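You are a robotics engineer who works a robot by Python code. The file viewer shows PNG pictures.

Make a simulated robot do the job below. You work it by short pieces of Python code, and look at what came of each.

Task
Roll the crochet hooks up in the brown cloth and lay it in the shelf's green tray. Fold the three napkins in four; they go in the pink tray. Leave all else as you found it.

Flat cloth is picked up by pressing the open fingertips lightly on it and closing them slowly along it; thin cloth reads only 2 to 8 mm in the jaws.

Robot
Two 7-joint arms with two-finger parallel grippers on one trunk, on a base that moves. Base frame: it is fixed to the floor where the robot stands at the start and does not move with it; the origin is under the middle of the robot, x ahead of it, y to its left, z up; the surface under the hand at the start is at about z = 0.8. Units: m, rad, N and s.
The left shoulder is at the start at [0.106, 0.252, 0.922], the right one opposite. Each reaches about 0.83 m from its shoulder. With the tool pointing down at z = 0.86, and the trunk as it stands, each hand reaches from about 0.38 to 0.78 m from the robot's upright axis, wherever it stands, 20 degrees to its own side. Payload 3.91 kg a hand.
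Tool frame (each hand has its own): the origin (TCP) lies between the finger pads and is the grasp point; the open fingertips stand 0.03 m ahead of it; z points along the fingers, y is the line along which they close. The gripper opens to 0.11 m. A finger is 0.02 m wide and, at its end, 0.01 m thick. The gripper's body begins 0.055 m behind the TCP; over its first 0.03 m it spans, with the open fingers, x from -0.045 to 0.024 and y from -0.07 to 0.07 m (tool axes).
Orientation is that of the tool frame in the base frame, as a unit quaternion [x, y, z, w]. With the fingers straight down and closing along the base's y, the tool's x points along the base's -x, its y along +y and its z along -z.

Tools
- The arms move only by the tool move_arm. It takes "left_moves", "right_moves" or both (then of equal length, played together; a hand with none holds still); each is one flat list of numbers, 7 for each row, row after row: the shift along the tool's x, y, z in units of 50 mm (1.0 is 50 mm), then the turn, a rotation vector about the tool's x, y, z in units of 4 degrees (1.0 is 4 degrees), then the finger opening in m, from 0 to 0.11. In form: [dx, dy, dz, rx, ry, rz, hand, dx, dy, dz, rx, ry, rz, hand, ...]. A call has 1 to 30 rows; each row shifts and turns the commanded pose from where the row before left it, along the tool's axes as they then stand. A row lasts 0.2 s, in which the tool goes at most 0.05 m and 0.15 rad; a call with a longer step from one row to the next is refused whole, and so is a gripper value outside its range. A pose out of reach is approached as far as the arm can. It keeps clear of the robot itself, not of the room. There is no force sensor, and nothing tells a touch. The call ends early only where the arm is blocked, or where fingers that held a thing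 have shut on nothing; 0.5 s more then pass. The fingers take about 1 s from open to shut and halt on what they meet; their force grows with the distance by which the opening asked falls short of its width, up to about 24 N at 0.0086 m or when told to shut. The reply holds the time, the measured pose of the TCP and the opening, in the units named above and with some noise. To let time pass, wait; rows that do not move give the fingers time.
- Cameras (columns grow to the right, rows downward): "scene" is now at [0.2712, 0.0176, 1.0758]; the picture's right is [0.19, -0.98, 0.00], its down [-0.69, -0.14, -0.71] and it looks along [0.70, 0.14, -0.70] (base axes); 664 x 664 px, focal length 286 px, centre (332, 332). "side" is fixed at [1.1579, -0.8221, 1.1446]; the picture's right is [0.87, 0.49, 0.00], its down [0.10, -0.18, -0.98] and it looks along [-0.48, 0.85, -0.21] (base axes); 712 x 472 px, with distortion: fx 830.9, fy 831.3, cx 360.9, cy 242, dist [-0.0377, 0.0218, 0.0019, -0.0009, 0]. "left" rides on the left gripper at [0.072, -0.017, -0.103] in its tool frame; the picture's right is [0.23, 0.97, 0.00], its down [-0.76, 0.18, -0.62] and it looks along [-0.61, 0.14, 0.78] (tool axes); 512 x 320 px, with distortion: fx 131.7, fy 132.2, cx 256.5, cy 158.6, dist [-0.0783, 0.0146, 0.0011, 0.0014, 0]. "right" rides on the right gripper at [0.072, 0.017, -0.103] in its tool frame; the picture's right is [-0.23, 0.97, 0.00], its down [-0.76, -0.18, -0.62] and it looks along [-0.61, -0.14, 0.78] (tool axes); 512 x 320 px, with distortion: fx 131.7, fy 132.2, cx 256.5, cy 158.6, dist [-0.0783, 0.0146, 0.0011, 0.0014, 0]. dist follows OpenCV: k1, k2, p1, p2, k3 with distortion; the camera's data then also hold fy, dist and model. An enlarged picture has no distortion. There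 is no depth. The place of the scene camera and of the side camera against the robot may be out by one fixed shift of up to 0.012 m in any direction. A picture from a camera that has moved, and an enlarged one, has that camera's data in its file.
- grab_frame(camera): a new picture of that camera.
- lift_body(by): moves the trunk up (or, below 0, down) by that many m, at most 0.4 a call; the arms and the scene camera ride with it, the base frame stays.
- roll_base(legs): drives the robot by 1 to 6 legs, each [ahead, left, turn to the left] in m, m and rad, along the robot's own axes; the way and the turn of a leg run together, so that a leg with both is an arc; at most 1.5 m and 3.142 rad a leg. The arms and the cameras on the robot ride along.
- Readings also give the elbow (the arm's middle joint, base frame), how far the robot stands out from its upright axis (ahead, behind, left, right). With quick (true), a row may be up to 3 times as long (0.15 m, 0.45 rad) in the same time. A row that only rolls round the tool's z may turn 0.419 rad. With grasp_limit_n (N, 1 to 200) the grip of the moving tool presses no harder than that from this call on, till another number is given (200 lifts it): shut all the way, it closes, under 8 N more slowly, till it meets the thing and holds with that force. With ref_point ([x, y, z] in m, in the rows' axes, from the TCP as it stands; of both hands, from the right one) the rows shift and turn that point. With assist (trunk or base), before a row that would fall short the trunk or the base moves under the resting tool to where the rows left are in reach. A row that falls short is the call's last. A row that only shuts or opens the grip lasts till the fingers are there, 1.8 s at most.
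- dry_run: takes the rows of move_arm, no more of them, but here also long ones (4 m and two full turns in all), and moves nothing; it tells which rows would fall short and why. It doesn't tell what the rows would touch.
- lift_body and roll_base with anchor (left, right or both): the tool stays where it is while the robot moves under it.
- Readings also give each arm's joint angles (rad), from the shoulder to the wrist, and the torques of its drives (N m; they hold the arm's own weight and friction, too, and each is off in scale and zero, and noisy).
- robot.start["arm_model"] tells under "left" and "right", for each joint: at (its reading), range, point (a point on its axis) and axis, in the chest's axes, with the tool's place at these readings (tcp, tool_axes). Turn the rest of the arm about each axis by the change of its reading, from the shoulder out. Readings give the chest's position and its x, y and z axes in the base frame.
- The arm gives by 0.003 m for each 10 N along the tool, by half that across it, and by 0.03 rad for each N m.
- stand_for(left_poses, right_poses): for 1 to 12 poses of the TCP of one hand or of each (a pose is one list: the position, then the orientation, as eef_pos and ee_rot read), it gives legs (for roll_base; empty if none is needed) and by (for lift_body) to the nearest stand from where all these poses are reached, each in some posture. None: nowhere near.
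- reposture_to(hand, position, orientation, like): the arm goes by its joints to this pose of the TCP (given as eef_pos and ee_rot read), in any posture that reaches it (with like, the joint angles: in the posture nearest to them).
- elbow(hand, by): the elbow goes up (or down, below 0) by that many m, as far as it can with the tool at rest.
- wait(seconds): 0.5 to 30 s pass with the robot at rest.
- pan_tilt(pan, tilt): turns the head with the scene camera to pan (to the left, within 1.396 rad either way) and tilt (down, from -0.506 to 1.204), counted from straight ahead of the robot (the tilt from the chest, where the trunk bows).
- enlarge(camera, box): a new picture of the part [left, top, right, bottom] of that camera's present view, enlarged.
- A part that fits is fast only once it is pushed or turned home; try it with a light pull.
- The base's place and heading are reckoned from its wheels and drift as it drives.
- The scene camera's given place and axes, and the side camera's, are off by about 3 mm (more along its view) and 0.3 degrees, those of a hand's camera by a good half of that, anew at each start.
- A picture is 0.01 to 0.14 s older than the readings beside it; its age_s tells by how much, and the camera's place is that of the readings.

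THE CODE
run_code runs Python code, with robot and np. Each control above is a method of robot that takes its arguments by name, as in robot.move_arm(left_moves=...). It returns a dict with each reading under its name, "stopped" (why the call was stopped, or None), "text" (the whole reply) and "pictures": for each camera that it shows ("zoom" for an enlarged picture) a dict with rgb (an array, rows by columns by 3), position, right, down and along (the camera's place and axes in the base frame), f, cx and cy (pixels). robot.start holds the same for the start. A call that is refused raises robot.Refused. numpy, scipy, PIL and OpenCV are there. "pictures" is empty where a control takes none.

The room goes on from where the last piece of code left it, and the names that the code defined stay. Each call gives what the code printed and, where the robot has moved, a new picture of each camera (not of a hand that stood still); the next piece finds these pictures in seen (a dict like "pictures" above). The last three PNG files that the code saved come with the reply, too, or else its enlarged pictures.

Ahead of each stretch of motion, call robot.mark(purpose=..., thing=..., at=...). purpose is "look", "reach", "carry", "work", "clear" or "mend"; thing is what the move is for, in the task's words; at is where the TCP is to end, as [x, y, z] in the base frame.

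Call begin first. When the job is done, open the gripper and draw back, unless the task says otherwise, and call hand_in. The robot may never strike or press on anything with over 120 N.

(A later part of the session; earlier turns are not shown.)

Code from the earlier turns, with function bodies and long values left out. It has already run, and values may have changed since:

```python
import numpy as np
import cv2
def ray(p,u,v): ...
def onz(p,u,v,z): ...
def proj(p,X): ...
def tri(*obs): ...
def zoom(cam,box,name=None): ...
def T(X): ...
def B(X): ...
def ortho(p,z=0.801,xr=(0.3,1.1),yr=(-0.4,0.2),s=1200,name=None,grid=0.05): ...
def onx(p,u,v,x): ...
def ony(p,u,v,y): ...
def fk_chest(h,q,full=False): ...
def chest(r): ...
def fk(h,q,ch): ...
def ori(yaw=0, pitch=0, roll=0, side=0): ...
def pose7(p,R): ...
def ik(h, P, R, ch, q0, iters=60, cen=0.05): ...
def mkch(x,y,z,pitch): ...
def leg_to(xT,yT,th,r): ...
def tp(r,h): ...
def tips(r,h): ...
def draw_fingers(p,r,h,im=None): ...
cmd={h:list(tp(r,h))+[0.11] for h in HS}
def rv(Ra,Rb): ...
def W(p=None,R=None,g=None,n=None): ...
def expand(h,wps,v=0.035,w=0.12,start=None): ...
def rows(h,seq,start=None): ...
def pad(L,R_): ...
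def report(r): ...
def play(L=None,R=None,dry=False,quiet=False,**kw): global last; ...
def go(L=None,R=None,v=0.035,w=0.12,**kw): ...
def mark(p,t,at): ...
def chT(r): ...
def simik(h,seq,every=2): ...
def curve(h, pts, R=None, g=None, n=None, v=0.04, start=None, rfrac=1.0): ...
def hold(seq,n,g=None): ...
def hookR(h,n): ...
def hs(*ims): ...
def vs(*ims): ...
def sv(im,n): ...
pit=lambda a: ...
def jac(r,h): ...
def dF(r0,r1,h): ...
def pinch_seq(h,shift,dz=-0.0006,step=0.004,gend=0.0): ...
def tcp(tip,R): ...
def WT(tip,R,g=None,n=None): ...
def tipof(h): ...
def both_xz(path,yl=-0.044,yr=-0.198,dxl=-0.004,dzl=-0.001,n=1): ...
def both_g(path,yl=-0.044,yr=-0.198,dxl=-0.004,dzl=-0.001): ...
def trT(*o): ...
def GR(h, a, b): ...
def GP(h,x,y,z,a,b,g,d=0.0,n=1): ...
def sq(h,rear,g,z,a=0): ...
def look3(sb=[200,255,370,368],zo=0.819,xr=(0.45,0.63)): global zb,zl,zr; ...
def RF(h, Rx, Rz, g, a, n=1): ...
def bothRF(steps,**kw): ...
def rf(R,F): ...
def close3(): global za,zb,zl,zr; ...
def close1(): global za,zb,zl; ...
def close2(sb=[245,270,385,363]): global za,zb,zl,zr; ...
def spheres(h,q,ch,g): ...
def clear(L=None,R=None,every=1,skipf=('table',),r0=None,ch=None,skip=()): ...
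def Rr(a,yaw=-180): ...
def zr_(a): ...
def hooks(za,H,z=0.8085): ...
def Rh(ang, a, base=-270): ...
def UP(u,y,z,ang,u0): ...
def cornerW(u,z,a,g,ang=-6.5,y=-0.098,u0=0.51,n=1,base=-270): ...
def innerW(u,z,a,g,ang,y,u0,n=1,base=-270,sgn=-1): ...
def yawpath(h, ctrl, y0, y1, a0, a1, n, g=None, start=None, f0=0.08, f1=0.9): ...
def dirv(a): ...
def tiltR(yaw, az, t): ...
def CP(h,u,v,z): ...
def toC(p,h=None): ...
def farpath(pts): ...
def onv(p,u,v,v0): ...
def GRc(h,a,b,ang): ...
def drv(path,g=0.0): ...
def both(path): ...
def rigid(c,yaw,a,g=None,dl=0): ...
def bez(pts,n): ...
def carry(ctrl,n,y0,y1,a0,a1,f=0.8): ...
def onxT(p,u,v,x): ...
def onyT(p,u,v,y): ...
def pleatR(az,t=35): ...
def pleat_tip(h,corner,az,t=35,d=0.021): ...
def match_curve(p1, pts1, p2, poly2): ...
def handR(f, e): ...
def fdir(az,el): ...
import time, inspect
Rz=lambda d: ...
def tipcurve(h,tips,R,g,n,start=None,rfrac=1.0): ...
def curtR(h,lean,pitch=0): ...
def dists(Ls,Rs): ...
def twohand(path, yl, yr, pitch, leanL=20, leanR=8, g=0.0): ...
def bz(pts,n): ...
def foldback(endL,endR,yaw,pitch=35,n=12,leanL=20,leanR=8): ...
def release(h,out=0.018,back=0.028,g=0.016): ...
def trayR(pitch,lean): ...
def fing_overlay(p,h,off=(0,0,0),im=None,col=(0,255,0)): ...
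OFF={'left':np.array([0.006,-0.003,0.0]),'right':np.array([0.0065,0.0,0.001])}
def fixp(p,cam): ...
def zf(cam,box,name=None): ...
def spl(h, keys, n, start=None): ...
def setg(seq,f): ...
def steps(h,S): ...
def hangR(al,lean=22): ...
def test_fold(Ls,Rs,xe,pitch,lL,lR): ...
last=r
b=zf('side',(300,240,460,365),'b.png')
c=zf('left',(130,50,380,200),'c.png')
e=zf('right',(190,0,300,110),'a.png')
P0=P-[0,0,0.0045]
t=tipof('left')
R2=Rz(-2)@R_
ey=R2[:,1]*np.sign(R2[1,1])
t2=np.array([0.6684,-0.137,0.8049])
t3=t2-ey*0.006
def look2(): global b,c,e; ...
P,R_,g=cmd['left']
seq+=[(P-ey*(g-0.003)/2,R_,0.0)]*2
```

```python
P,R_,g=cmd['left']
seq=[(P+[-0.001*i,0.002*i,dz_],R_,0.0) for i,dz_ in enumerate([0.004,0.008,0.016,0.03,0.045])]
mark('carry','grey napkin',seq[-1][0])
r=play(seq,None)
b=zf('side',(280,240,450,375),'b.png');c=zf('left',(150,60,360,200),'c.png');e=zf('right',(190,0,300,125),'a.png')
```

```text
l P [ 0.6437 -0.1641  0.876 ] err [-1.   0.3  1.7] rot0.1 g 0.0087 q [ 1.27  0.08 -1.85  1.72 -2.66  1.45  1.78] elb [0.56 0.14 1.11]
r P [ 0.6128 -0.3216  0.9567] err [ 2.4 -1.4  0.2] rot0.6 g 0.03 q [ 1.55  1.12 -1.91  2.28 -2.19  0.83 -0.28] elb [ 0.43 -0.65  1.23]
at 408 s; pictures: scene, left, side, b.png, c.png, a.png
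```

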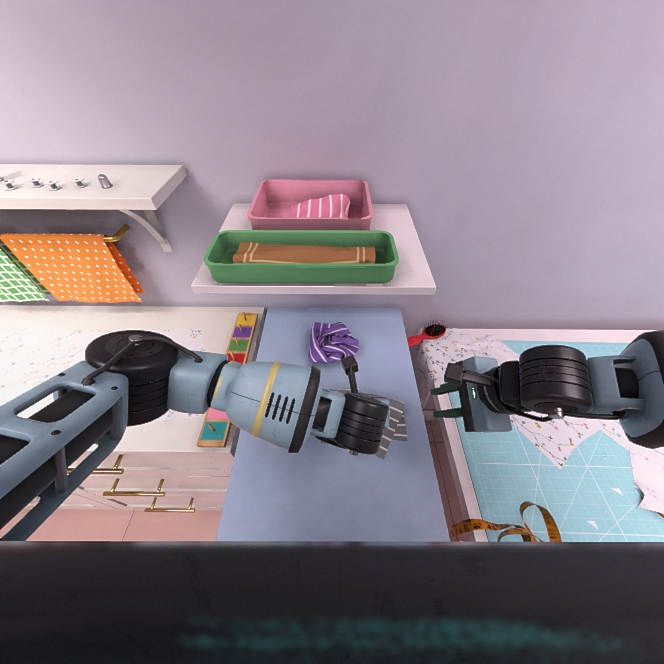

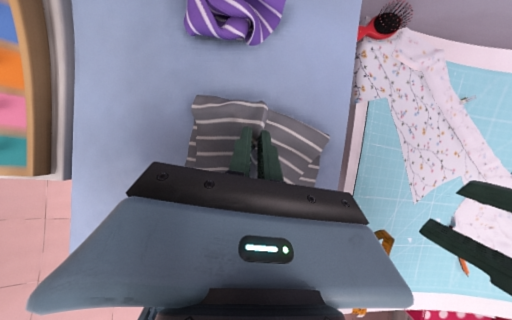

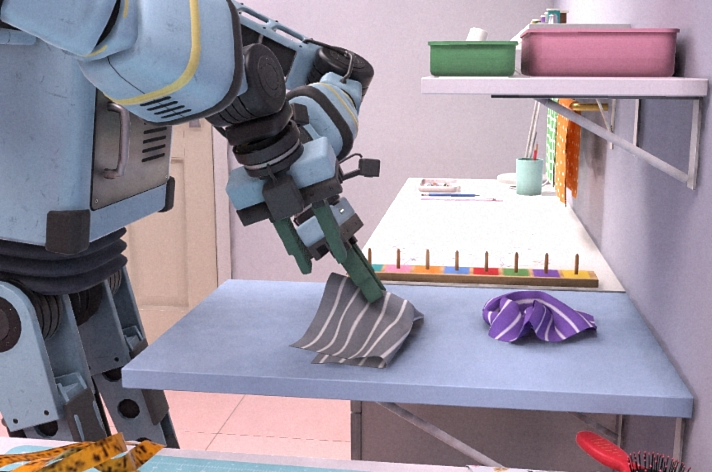

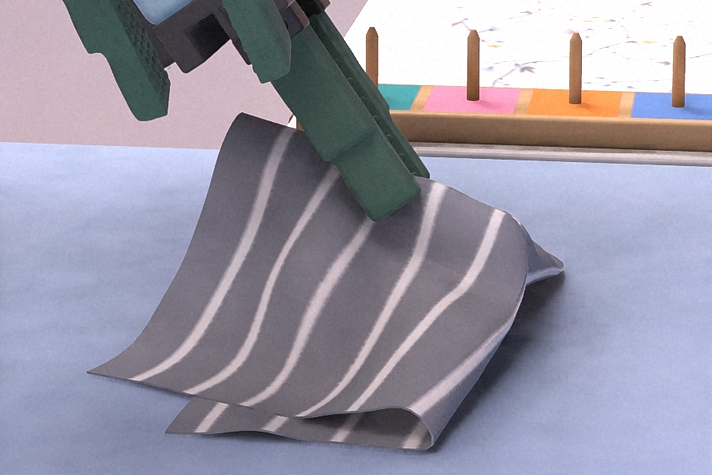

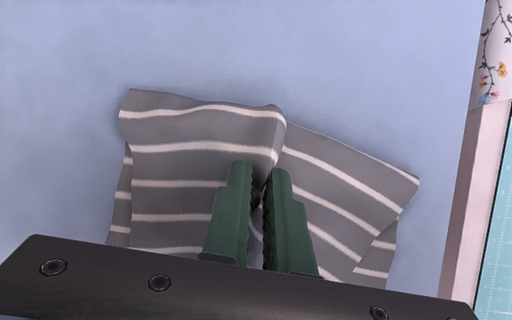

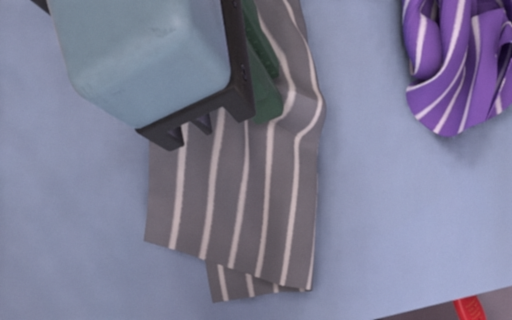

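```python
print('bottom near R',trT((b,165,433),(e,212,304)),'top near R',trT((b,86,372),(e,144,240)),'fold R',trT((b,434,445),(e,311,290)))
print('bottom left edge',T(onz(c,107,238,0.802)),T(onz(c,118,180,0.802)),'fold L',trT((c,131,88),(b,564,266)))
print('bottom stripes L',T(onz(c,110,228,0.802)),T(onz(c,116,195,0.802)),T(onz(c,124,162,0.802)))
print('top L edge',[np.round(T(onz(c,*p,0.805)),3) for p in [(129,245),(131,216),(132,183),(128,148),(120,113)]])
print(tipof('left')-OFF['left'])
a=zf('scene',(290,380,420,480),'a.png')
```

```text
bottom near R (array([ 0.5908, -0.2797,  0.8016]), [0.0003, 0.0003]) top near R (array([ 0.5521, -0.2233,  0.802 ]), [0.0006, 0.0006]) fold R (array([ 0.6818, -0.2856,  0.8039]), [0.0006, 0.0006])
bottom left edge [ 0.609  -0.0673  0.802 ] [ 0.6491 -0.0711  0.802 ] fold L (array([ 0.7116, -0.0739,  0.8022]), [0.0009, 0.0009])
bottom stripes L [ 0.616  -0.0687  0.802 ] [ 0.6389 -0.0706  0.802 ] [ 0.6616 -0.0739  0.802 ]
top L edge [array([ 0.606, -0.083,  0.805]), array([ 0.626, -0.082,  0.805]), array([ 0.648, -0.081,  0.805]), array([ 0.671, -0.077,  0.805]), array([ 0.693, -0.07 ,  0.805])]
[ 0.6559 -0.1624  0.8497]
at 408 s; pictures: a.png
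```

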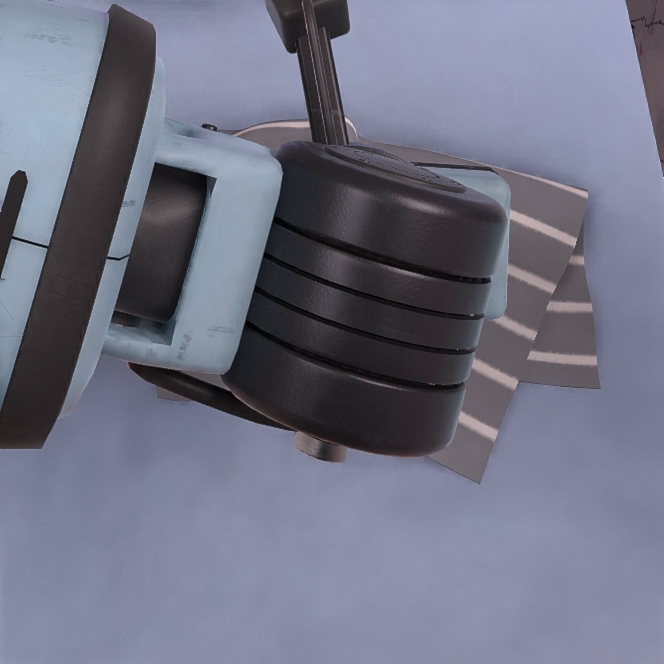

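```python
n=18
Ls=tipcurve('left',[(0.64,-0.15,0.98),(0.61,-0.07,1.10),(0.615,-0.06,1.24)],pleatR(-75,30),0.0,n)
RG=handR(fdir(90,-3),dirv(0))
Rs=tipcurve('right',[(0.615,-0.30,1.0),(0.61,-0.24,1.03)],RG,0.04,n)
steps('left',Ls);clear(Ls,Rs);play(Ls,Rs,dry=True)
```

```text
left max step 0.028 rot 0.083
{} jointmargin {'left': np.float64(0.22), 'right': np.float64(0.23)}
18 rows: every row is in reach
at 408 s; pictures: scene, side
```

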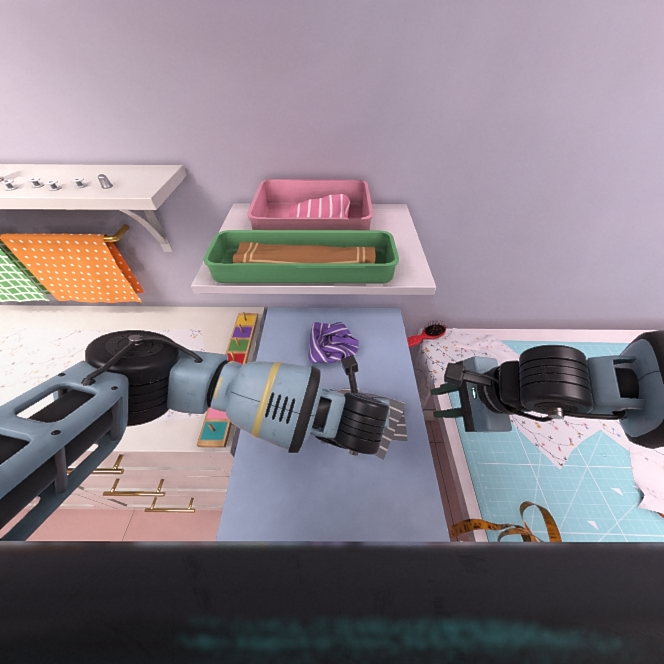

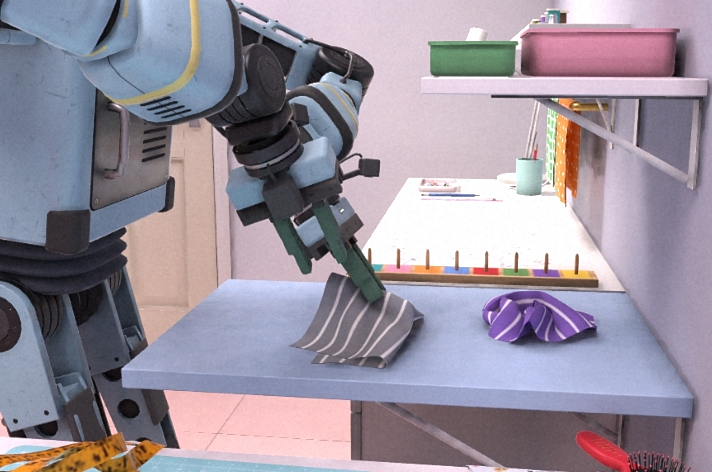

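```python
mark('mend','grey napkin',Ls[-1][0])
r=play(Ls,Rs)
time.sleep(2.5)
a=zf('scene',(240,230,420,410),'a.png');b=zf('side',(250,0,450,200),'b.png');e=zf('right',(170,0,350,160),'c.png')
```

```text
l P [ 0.611 -0.044  1.268] err [-0.1  1.5  2. ] rot0.3 g 0.0092 q [ 1.97  0.71 -1.33  2.06 -1.23  1.31  0.12] elb [0.52 0.34 1.34]
r P [ 0.6123 -0.2713  1.0317] err [ 2.3 -1.3  0.1] rot0.3 g 0.0389 q [ 1.02  1.12 -1.42  1.89 -0.16  0.79 -2.  ] elb [ 0.4  -0.65  1.16]
at 413 s; pictures: scene, right, left, side, a.png, b.png, c.png
```

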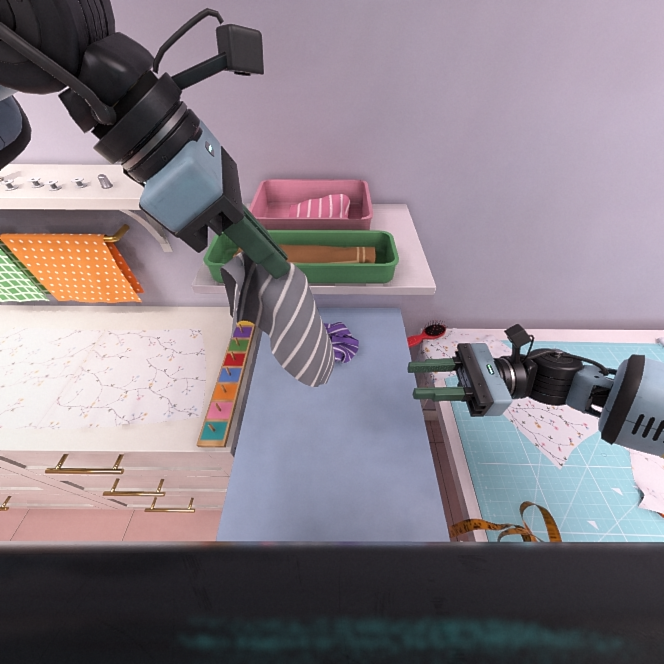

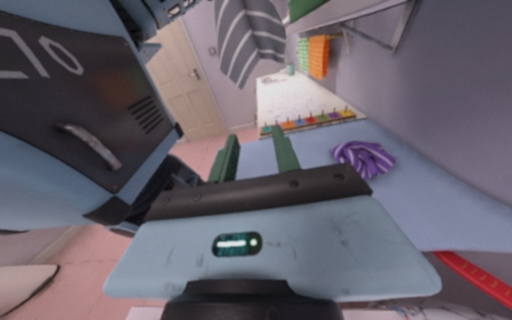

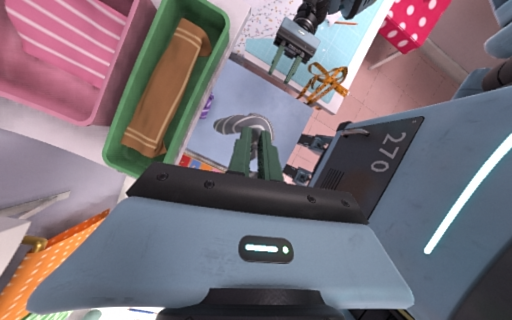

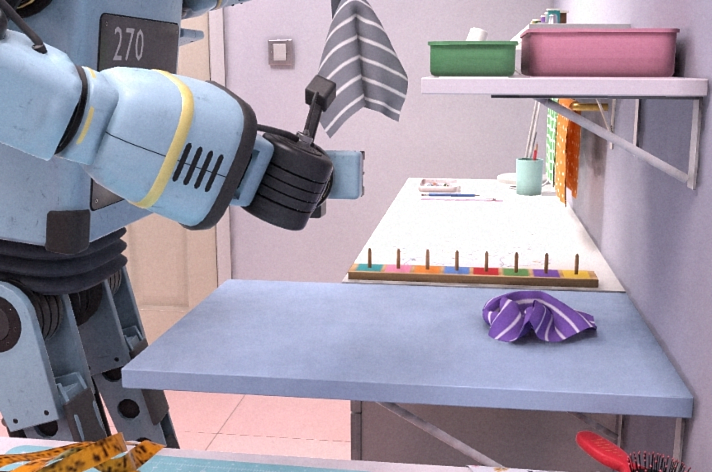

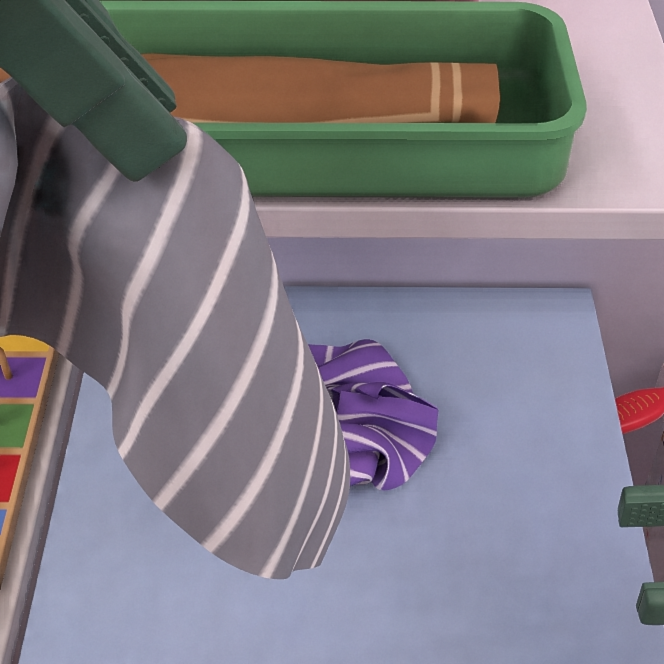

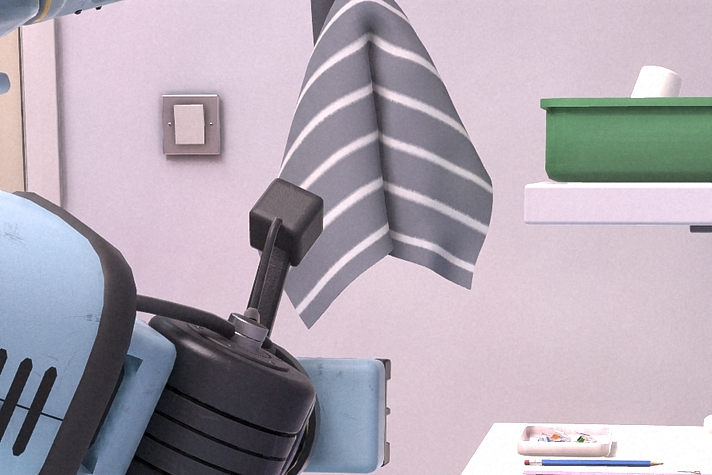

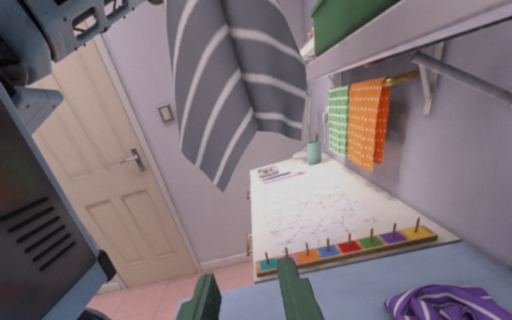

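```python
b=zf('side',(310,40,420,145),'b.png');e=zf('right',(210,10,310,100));c=zf('left',(200,100,290,160));a=zf('scene',(270,300,360,390),'a.png')
sv(vs(cv2.resize(c['rgb'],None,fx=2,fy=2,interpolation=cv2.INTER_CUBIC),cv2.resize(e['rgb'],None,fx=2,fy=2,interpolation=cv2.INTER_CUBIC)),'c.png')
```

```text
at 413 s; pictures: b.png, a.png, c.png
```

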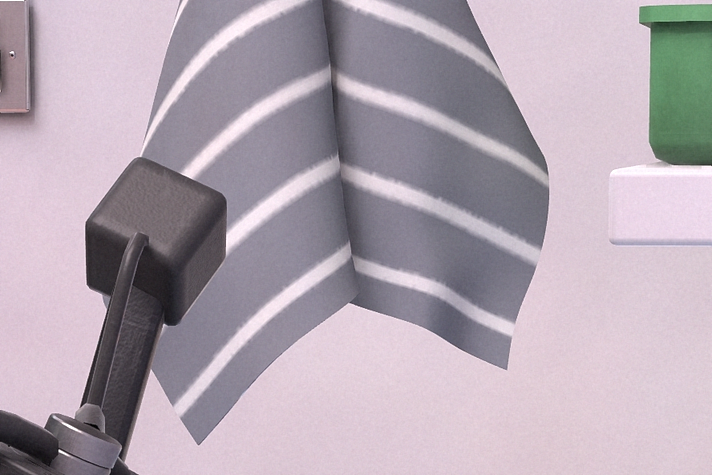

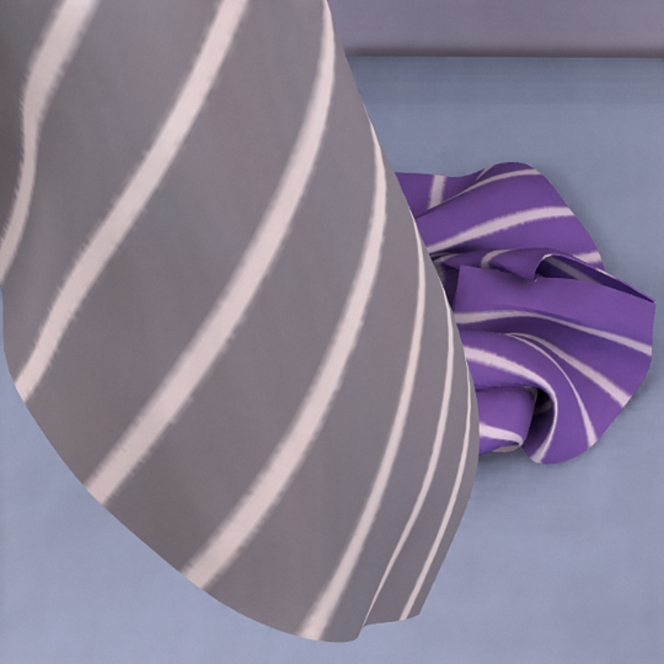

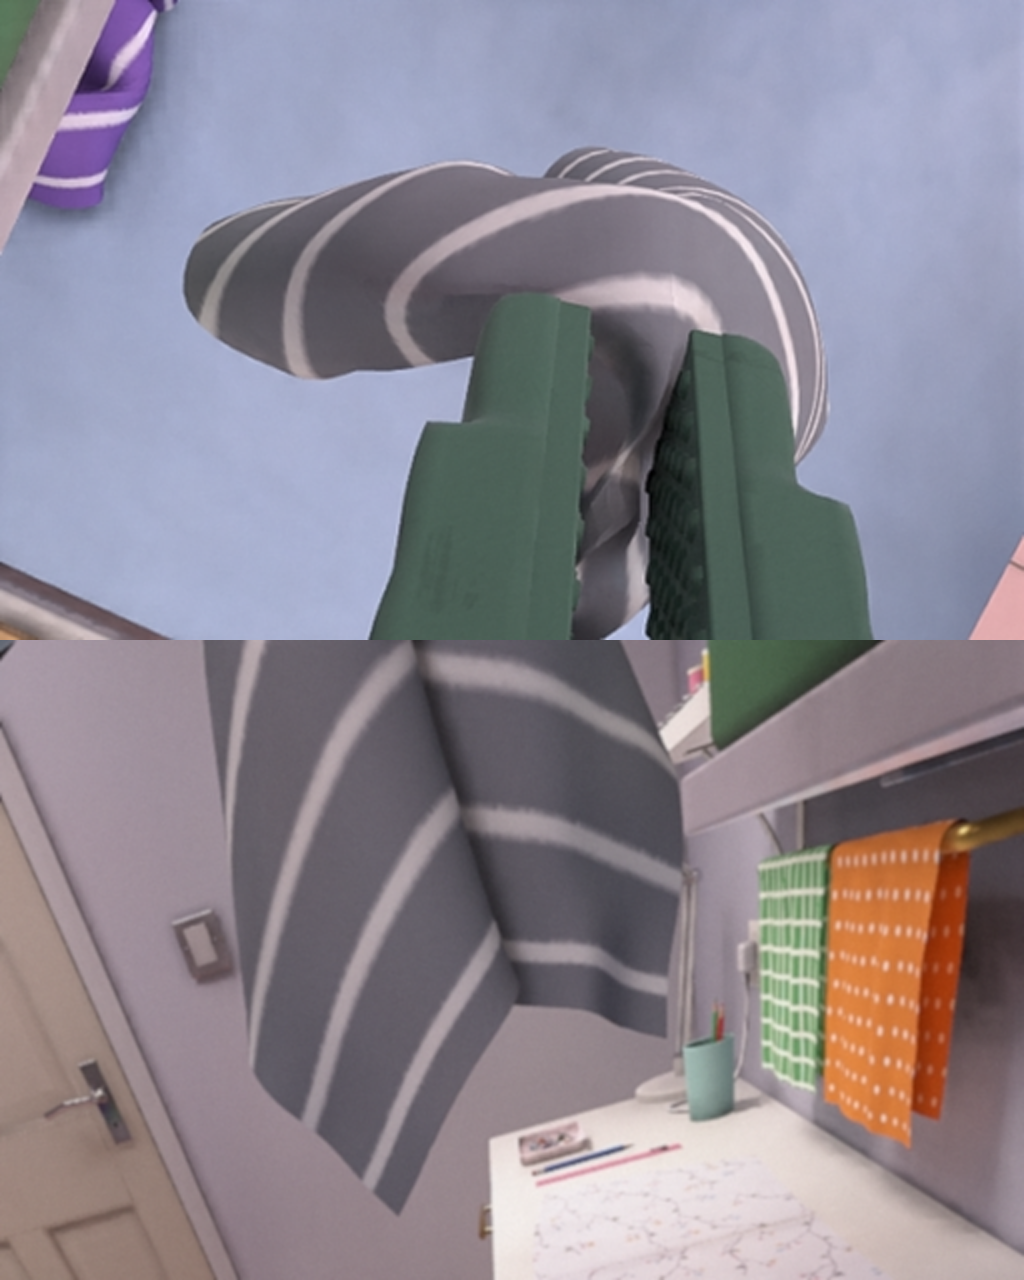

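```python
for nm,p,q in [('B2',(508,370),(667,398)),('B2 s1',(513,331),(667,347)),('B2 s2',(538,260),(682,245)),('B2 hem',(430,330),(590,372)),('valley',(355,302),(517,363)),('B1',(198,445),(399,576)),('B1 s1',(178,412),(370,550))]:
    print(nm,trT((b,*p),(e,q[0]/2,q[1]/2)))
print('B1',trT((b,198,445),(a,420,614)),trT((b,178,412),(a,403,619)))
_=match_curve(a,[(440,560),(465,510),(478,460)],b,[(198,445),(230,402),(280,355),(320,325),(355,302)])
print(tipof('left')-OFF['left'])
```

```text
B2 (array([ 0.6729, -0.0594,  1.0705]), [0.0002, 0.0002])
B2 s1 (array([ 0.6742, -0.0576,  1.0824]), [0.0002, 0.0002])
B2 s2 (array([ 0.6811, -0.0532,  1.1036]), [0.0004, 0.0004])
B2 hem (array([ 0.65  , -0.0666,  1.0828]), [0.0001, 0.0001])
valley (array([ 0.6291, -0.0808,  1.0911]), [0.0005, 0.0005])
B1 (array([ 0.584 , -0.0994,  1.0503]), [0.0008, 0.0008])
B1 s1 (array([ 0.5796, -0.1093,  1.0608]), [0.001, 0.001])
B1 (array([ 0.5848, -0.1034,  1.0504]), [0.0009, 0.0009]) (array([ 0.5782, -0.1001,  1.0596]), [0.001, 0.001])
(440, 560) [216. 421.] [ 0.5917 -0.1077  1.0584] [0.0001, 0.0001]
(465, 510) [237. 395.] [ 0.5989 -0.1129  1.0662] [0.0001, 0.0001]
(478, 460) [262. 372.] [ 0.6066 -0.1155  1.0732] [0.0, 0.0]
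[ 0.609 -0.057  1.24 ]
at 413 s; pictures: none, as the robot has not moved
```

```python
C2=np.array([0.673,-0.0594,1.0705]);t0=tipof('left')-OFF['left'];rot=-100;t1=np.array([0.61,-0.06,1.24]);n=15
Ls=tipcurve('left',[t1],Rz(rot)@cmd['left'][1],0.0,n)
Kp=t1-OFF['left']+Rz(rot)@(C2-t0);print(Kp)
RG=handR(fdir(97,20),dirv(7))
Rs=tipcurve('right',[Kp+OFF['right']-0.04*RG[:,2]+0.005*RG[:,0]],RG,0.04,n)
steps('left',Ls);clear(Ls,Rs);play(Ls,Rs,dry=True)
```

```text
[ 0.5905 -0.1196  1.0705]
left max step 0.002 rot 0.14
{} jointmargin {'left': np.float64(0.22), 'right': np.float64(0.62)}
15 rows: every row is in reach
at 413 s; pictures: scene, side
```

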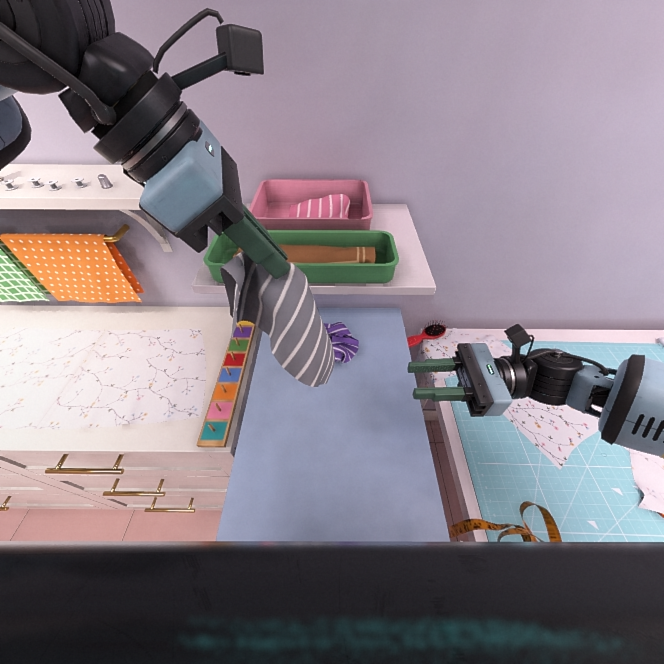

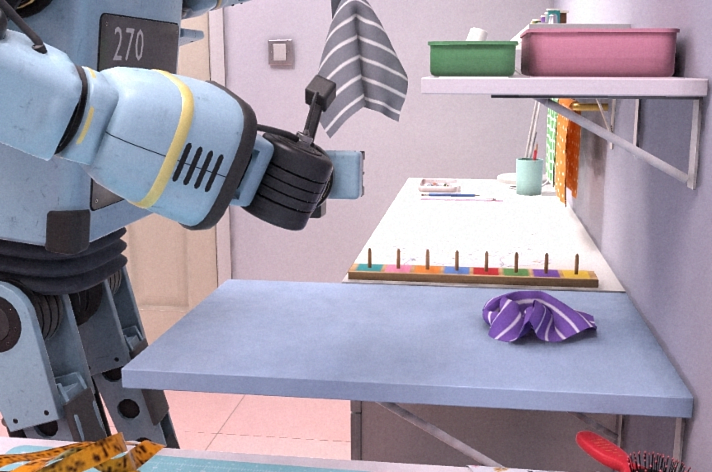

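```python
mark('reach','grey napkin',Rs[-1][0])
r=play(Ls,Rs)
time.sleep(2.5)
a=zf('scene',(280,300,400,420),'a.png');b=zf('side',(280,40,400,160),'b.png');e=zf('right',(200,50,310,150));sv(cv2.resize(e['rgb'],None,fx=2,fy=2,interpolation=cv2.INTER_CUBIC),'c.png')
```

```text
l P [ 0.6247 -0.057   1.2668] err [-0.3  1.7  0.8] rot0.4 g 0.009 q [ 2.    0.31 -1.48  1.42 -0.78  1.92 -1.76] elb [0.57 0.21 1.36]
r P [ 0.6065 -0.1883  1.0524] err [ 1.2 -1.7  0.1] rot0.5 g 0.0389 q [ 0.88  0.82 -1.33  1.75  0.06  0.96 -2.2 ] elb [ 0.44 -0.59  1.08]
at 417 s; pictures: scene, right, left, side, a.png, b.png, c.png
```

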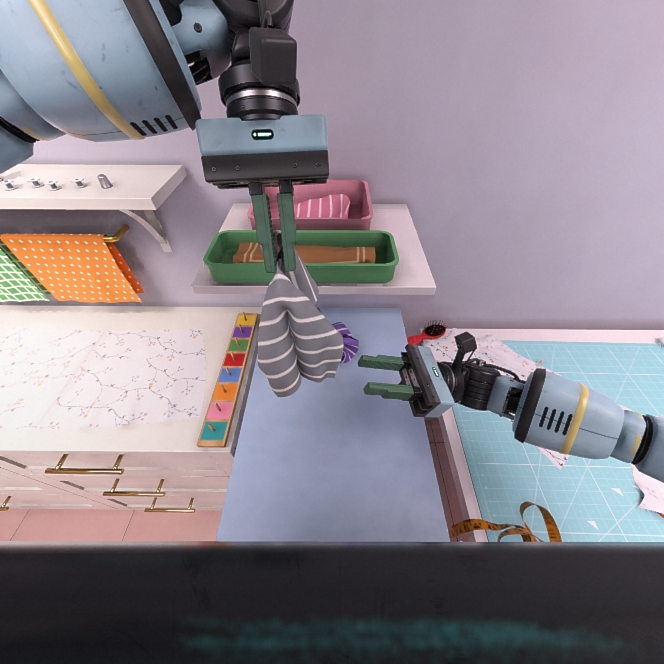

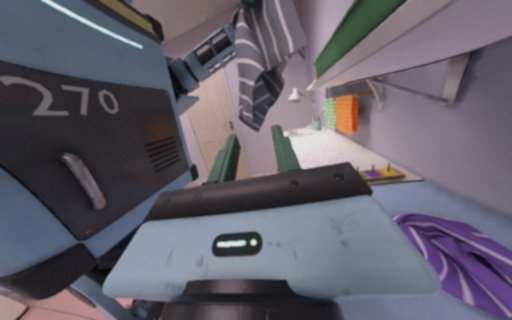

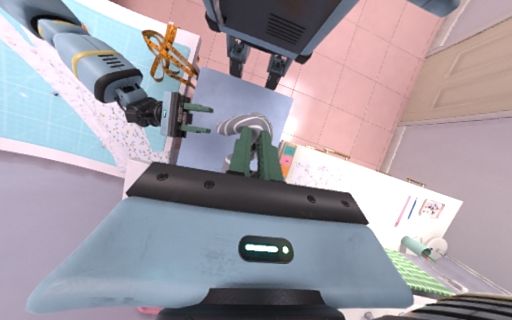

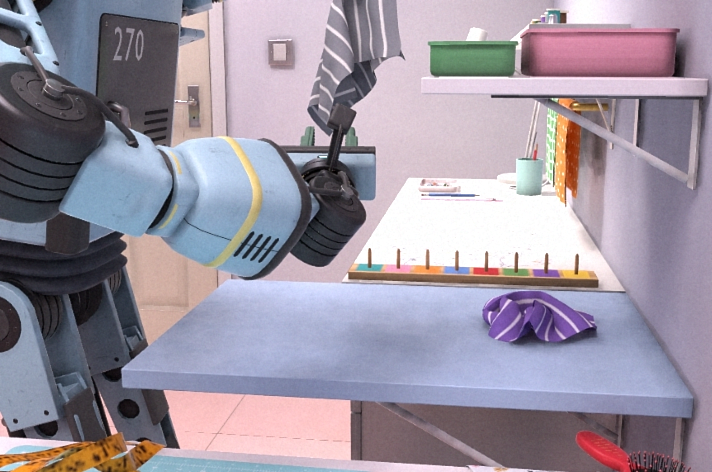

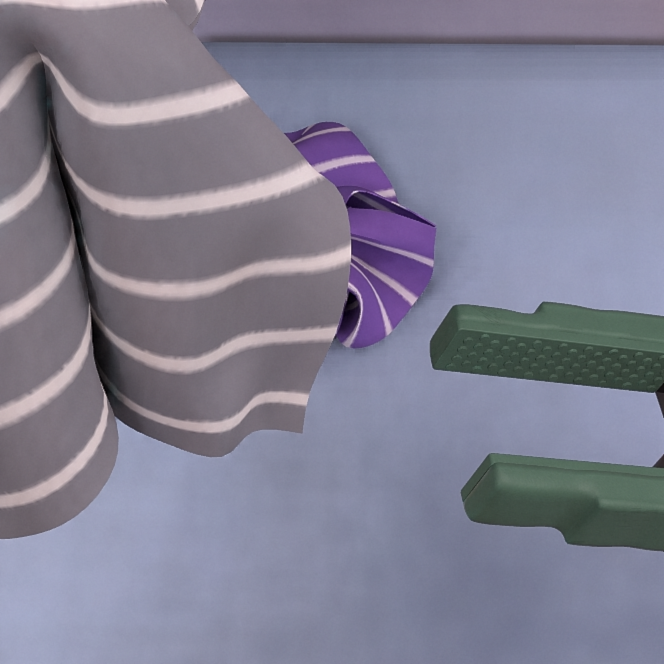

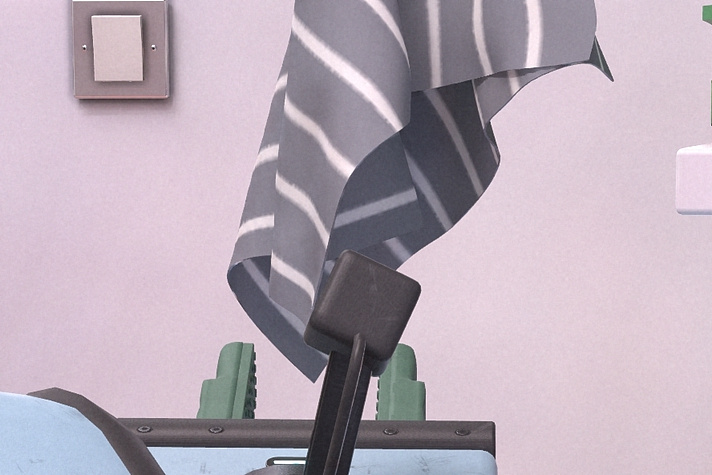

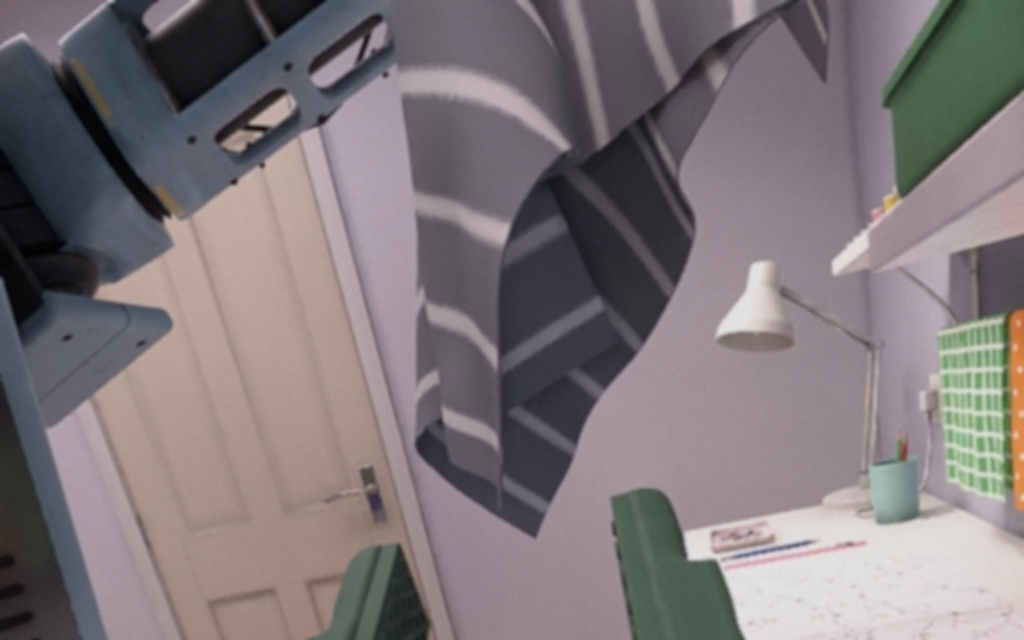

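```python
import time, inspect
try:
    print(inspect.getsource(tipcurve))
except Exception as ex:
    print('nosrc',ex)
s=robot.grab_frame(camera='scene')['pictures']['scene']
sd=robot.grab_frame(camera='side')['pictures']['side']
rr=robot.grab_frame(camera='right')['pictures']['right']
from PIL import Image
print(type(a), a.keys() if isinstance(a,dict) else None)
K=trT((a,303,433),(e,250,252))
print(K)
Image.fromarray(s['rgb']).save('s.png')
Image.fromarray(sd['rgb']).save('sd.png')
Image.fromarray(rr['rgb']).resize((1024,640)).save('r.png')
print(tipof('left'),tipof('right'))
```

```text
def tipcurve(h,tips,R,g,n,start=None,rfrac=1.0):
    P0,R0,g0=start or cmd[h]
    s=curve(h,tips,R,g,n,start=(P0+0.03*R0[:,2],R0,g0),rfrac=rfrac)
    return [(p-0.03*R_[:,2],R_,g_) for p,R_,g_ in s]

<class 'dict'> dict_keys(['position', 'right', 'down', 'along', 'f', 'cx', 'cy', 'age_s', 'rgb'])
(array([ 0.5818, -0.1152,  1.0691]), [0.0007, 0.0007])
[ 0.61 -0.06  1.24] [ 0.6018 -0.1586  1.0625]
at 417 s; pictures: s.png, sd.png, r.png
```

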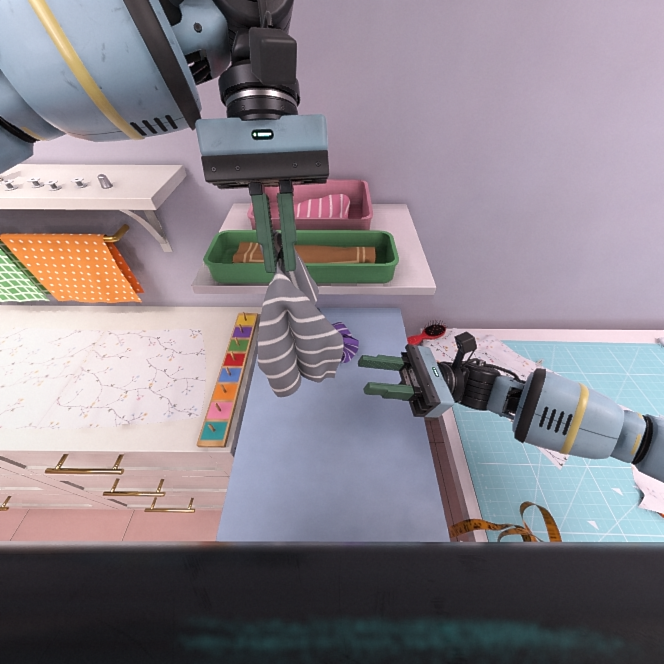

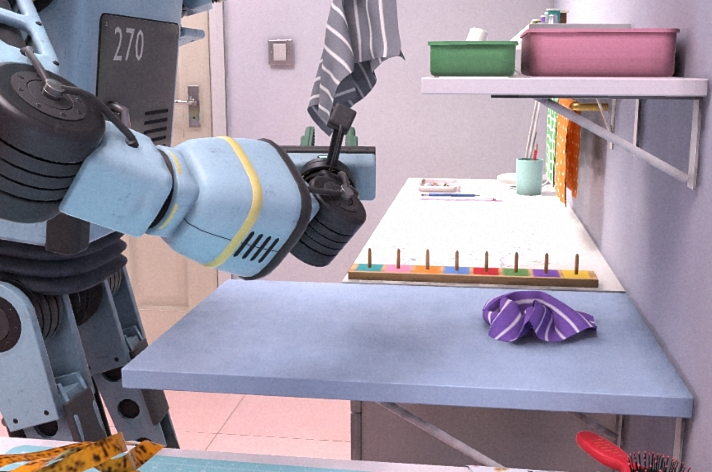

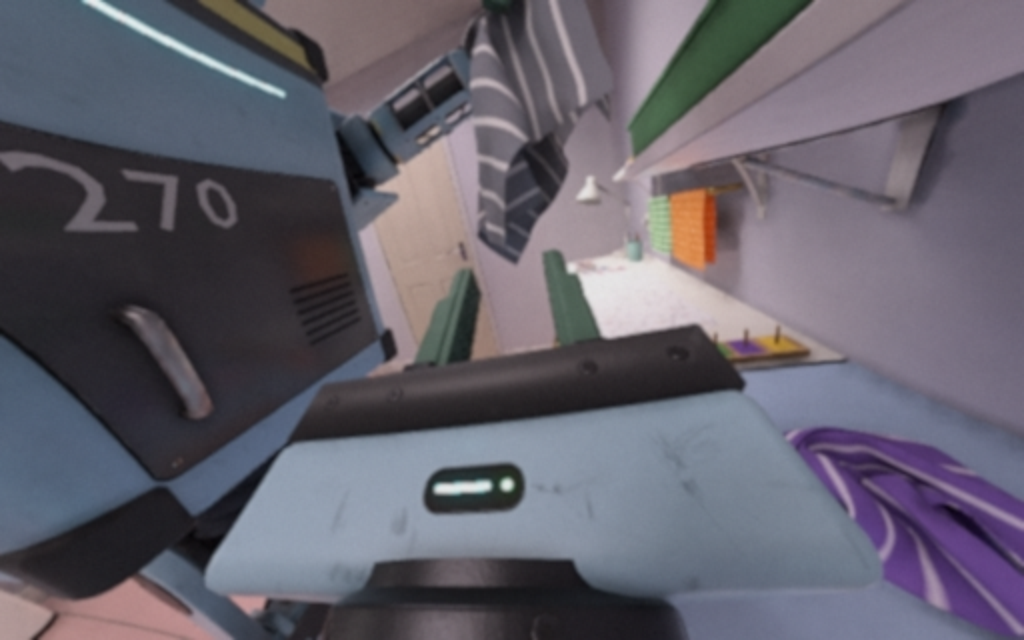

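```python
import cv2
A=a['rgb'].copy(); E=e['rgb'].copy()
cv2.circle(A,(303,433),6,(255,0,0),1); cv2.circle(E,(250,252),4,(255,0,0),1)
print(A.shape,E.shape)
sv(hs(A,cv2.resize(E,None,fx=2,fy=2)),'m.png')
```

```text
(664, 664, 3) (320, 512, 3)
at 417 s; pictures: m.png
```

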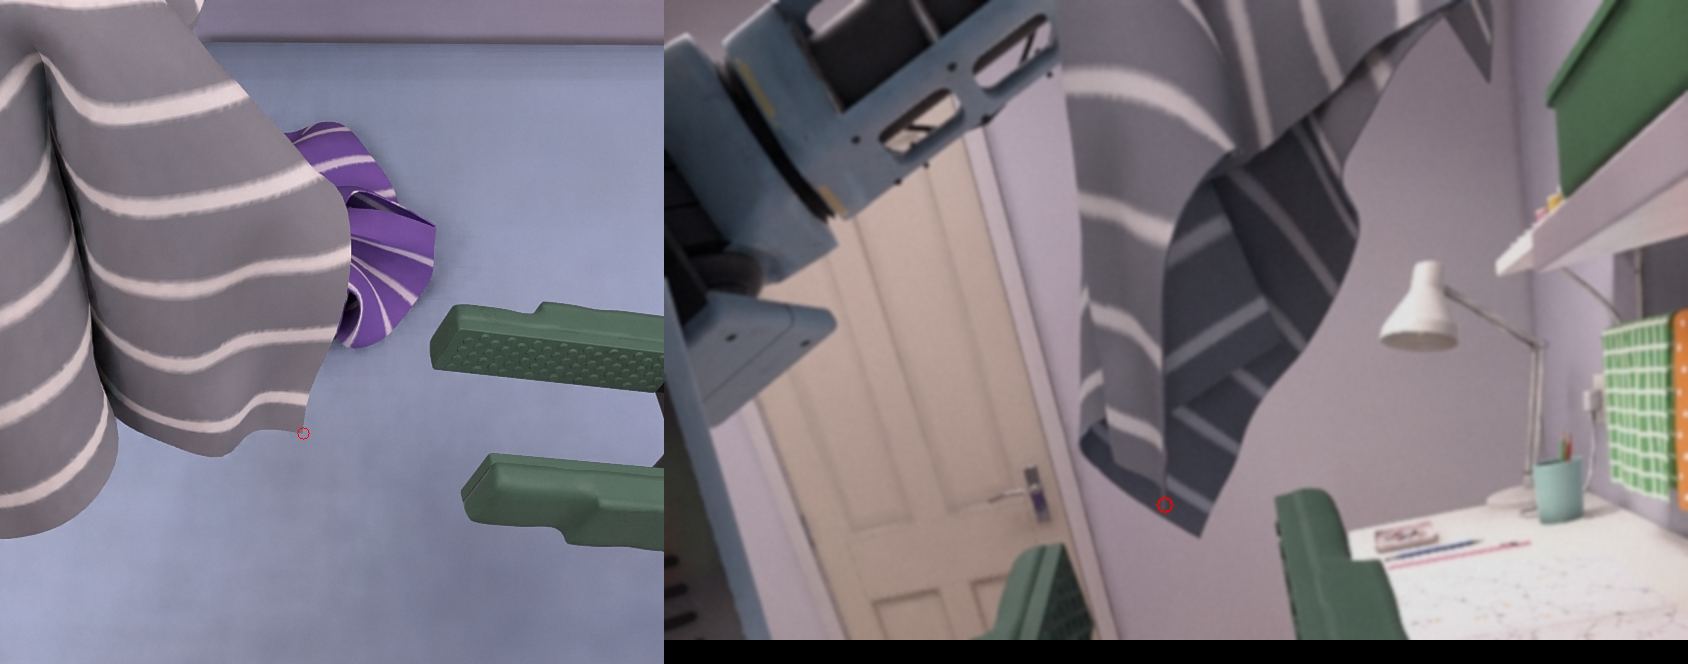

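```python
for p,q in [((303,433),(250,252)),((255,432),(247.5,241)),((215,456),(225,231)),((307,402),(250,223)),((335,332),(249,178)),((350,265),(252,121)),((340,195),(268,88))]:
    print(p,q,trT((a,*p),(e,*q)))
```

```text
(303, 433) (250, 252) (array([ 0.5818, -0.1152,  1.0691]), [0.0007, 0.0007])
(255, 432) (247.5, 241) (array([ 0.5788, -0.1026,  1.074 ]), [0.0005, 0.0005])
(215, 456) (225, 231) (array([ 0.5658, -0.0929,  1.0817]), [0.0003, 0.0003])
(307, 402) (250, 223) (array([ 0.5844, -0.116 ,  1.0819]), [0.0017, 0.0017])
(335, 332) (249, 178) (array([ 0.5914, -0.1233,  1.1013]), [0.0004, 0.0004])
(350, 265) (252, 121) (array([ 0.598 , -0.1267,  1.1214]), [0.0009, 0.0009])
(340, 195) (268, 88) (array([ 0.6083, -0.124 ,  1.1331]), [0.0011, 0.0011])
at 417 s; pictures: none, as the robot has not moved
```

```python
K=np.array([0.5818,-0.1152,1.0691])
RG=handR(fdir(103,20),dirv(13));f_=RG[:,2]
tip=K+OFF['right']+0.023*f_+0.005*RG[:,0]+[-0.002,0,0]
print(tip)
R1=tipcurve('right',[tip-0.03*f_,tip],RG,0.038,5)
steps('right',R1);clear(None,R1)
mark('reach','grey napkin',tcp(tip,RG))
play(None,R1)
a=zf('scene',(260,310,420,430));e=zf('right',(190,40,310,180))
sv(hs(a['rgb'],cv2.resize(e['rgb'],None,fx=2,fy=2)),'m.png')
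```

```text
[ 0.5818 -0.0958  1.0827]
right max step 0.016 rot 0.025
{} jointmargin {'right': np.float64(0.73)}
l P [ 0.6244 -0.0568  1.2669] err [-0.6  1.8  0.9] rot0.4 g 0.009 q [ 1.99  0.31 -1.48  1.42 -0.78  1.92 -1.76] elb [0.57 0.21 1.36]
r P [ 0.5887 -0.1246  1.0724] err [ 0.5 -1.4 -0. ] rot0.3 g 0.0389 q [ 0.95  0.69 -1.38  1.77  0.03  0.88 -2.14] elb [ 0.47 -0.55  1.08]
at 418 s; pictures: scene, right, side, m.png
```

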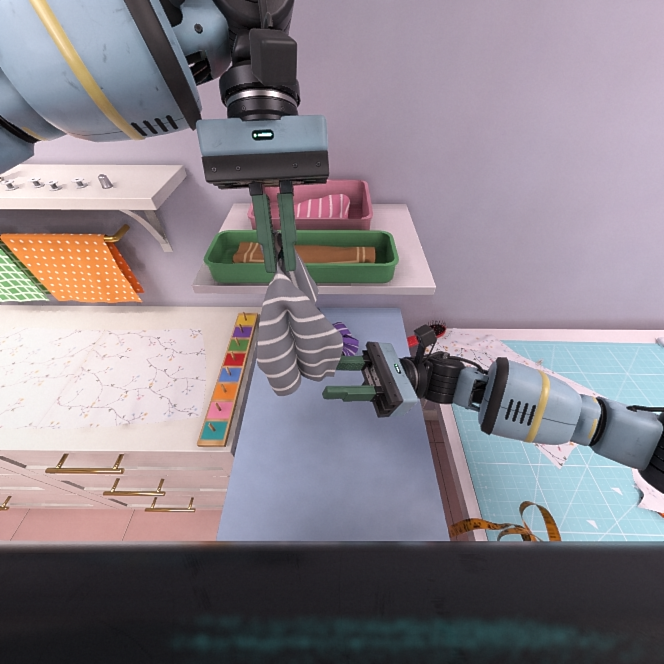

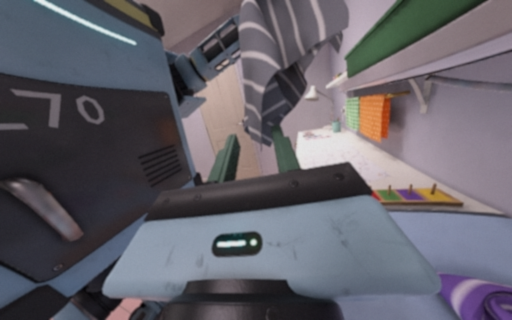

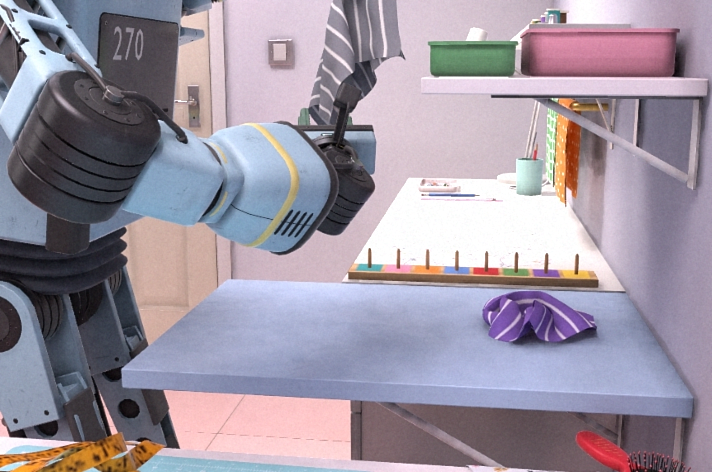

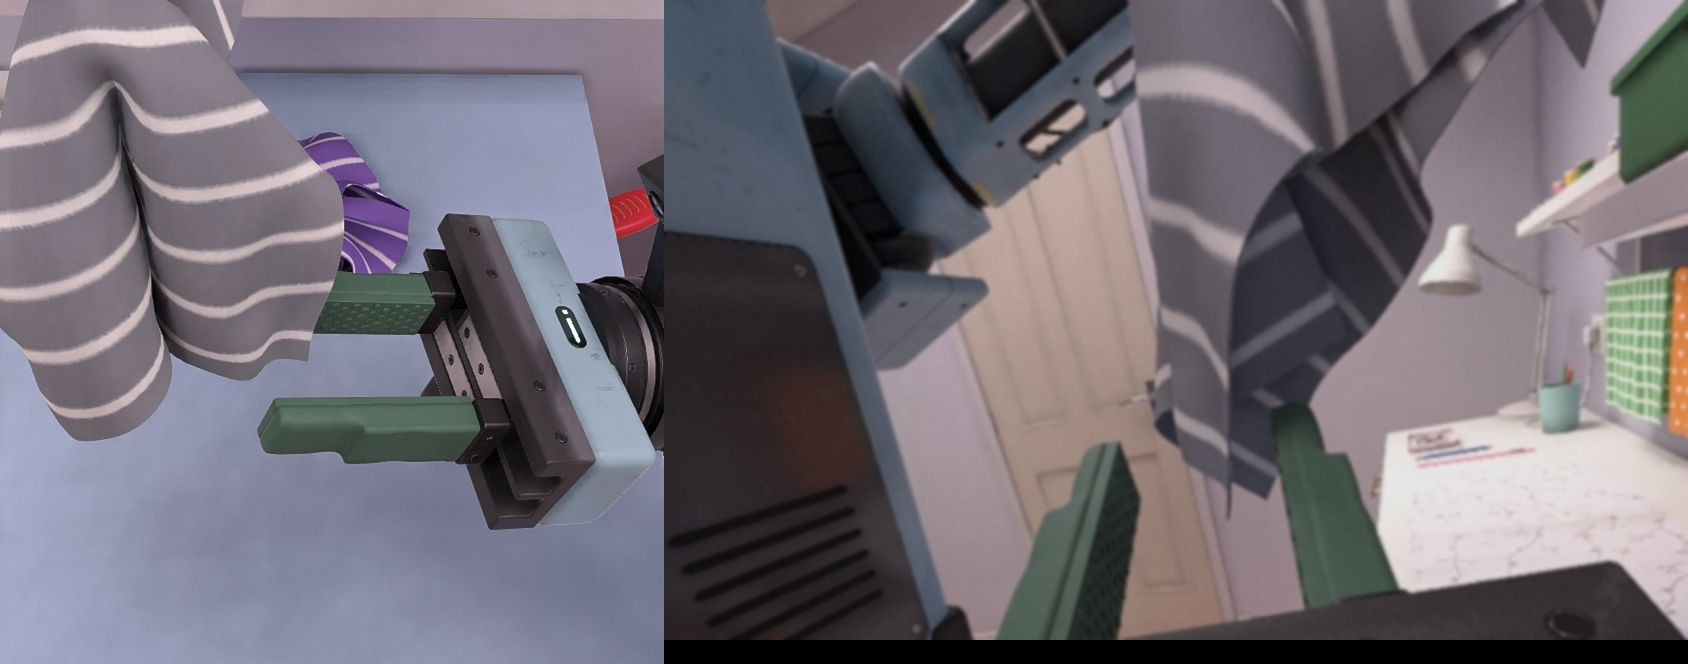

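```python
K,er=trT((a,308,361),(e,282,259));P,R=tp(last,'right');print(K,er,'in tool',R.T@(K+OFF['right']-P))
K2,er=trT((a,248,380),(e,260,231));print(K2,er,R.T@(K2+OFF['right']-P))
sv(hs(fing_overlay(a,'right',OFF['right']),cv2.resize(fing_overlay(e,'right',OFF['right']),None,fx=2,fy=2)),'m.png')
```

```text
[ 0.5835 -0.1146  1.0682] [0.0003, 0.0003] in tool [-0.0063  0.0036  0.0078]
[ 0.5676 -0.0942  1.0803] [0.0002, 0.0002] [-0.0029 -0.0072  0.034 ]
at 418 s; pictures: m.png
```

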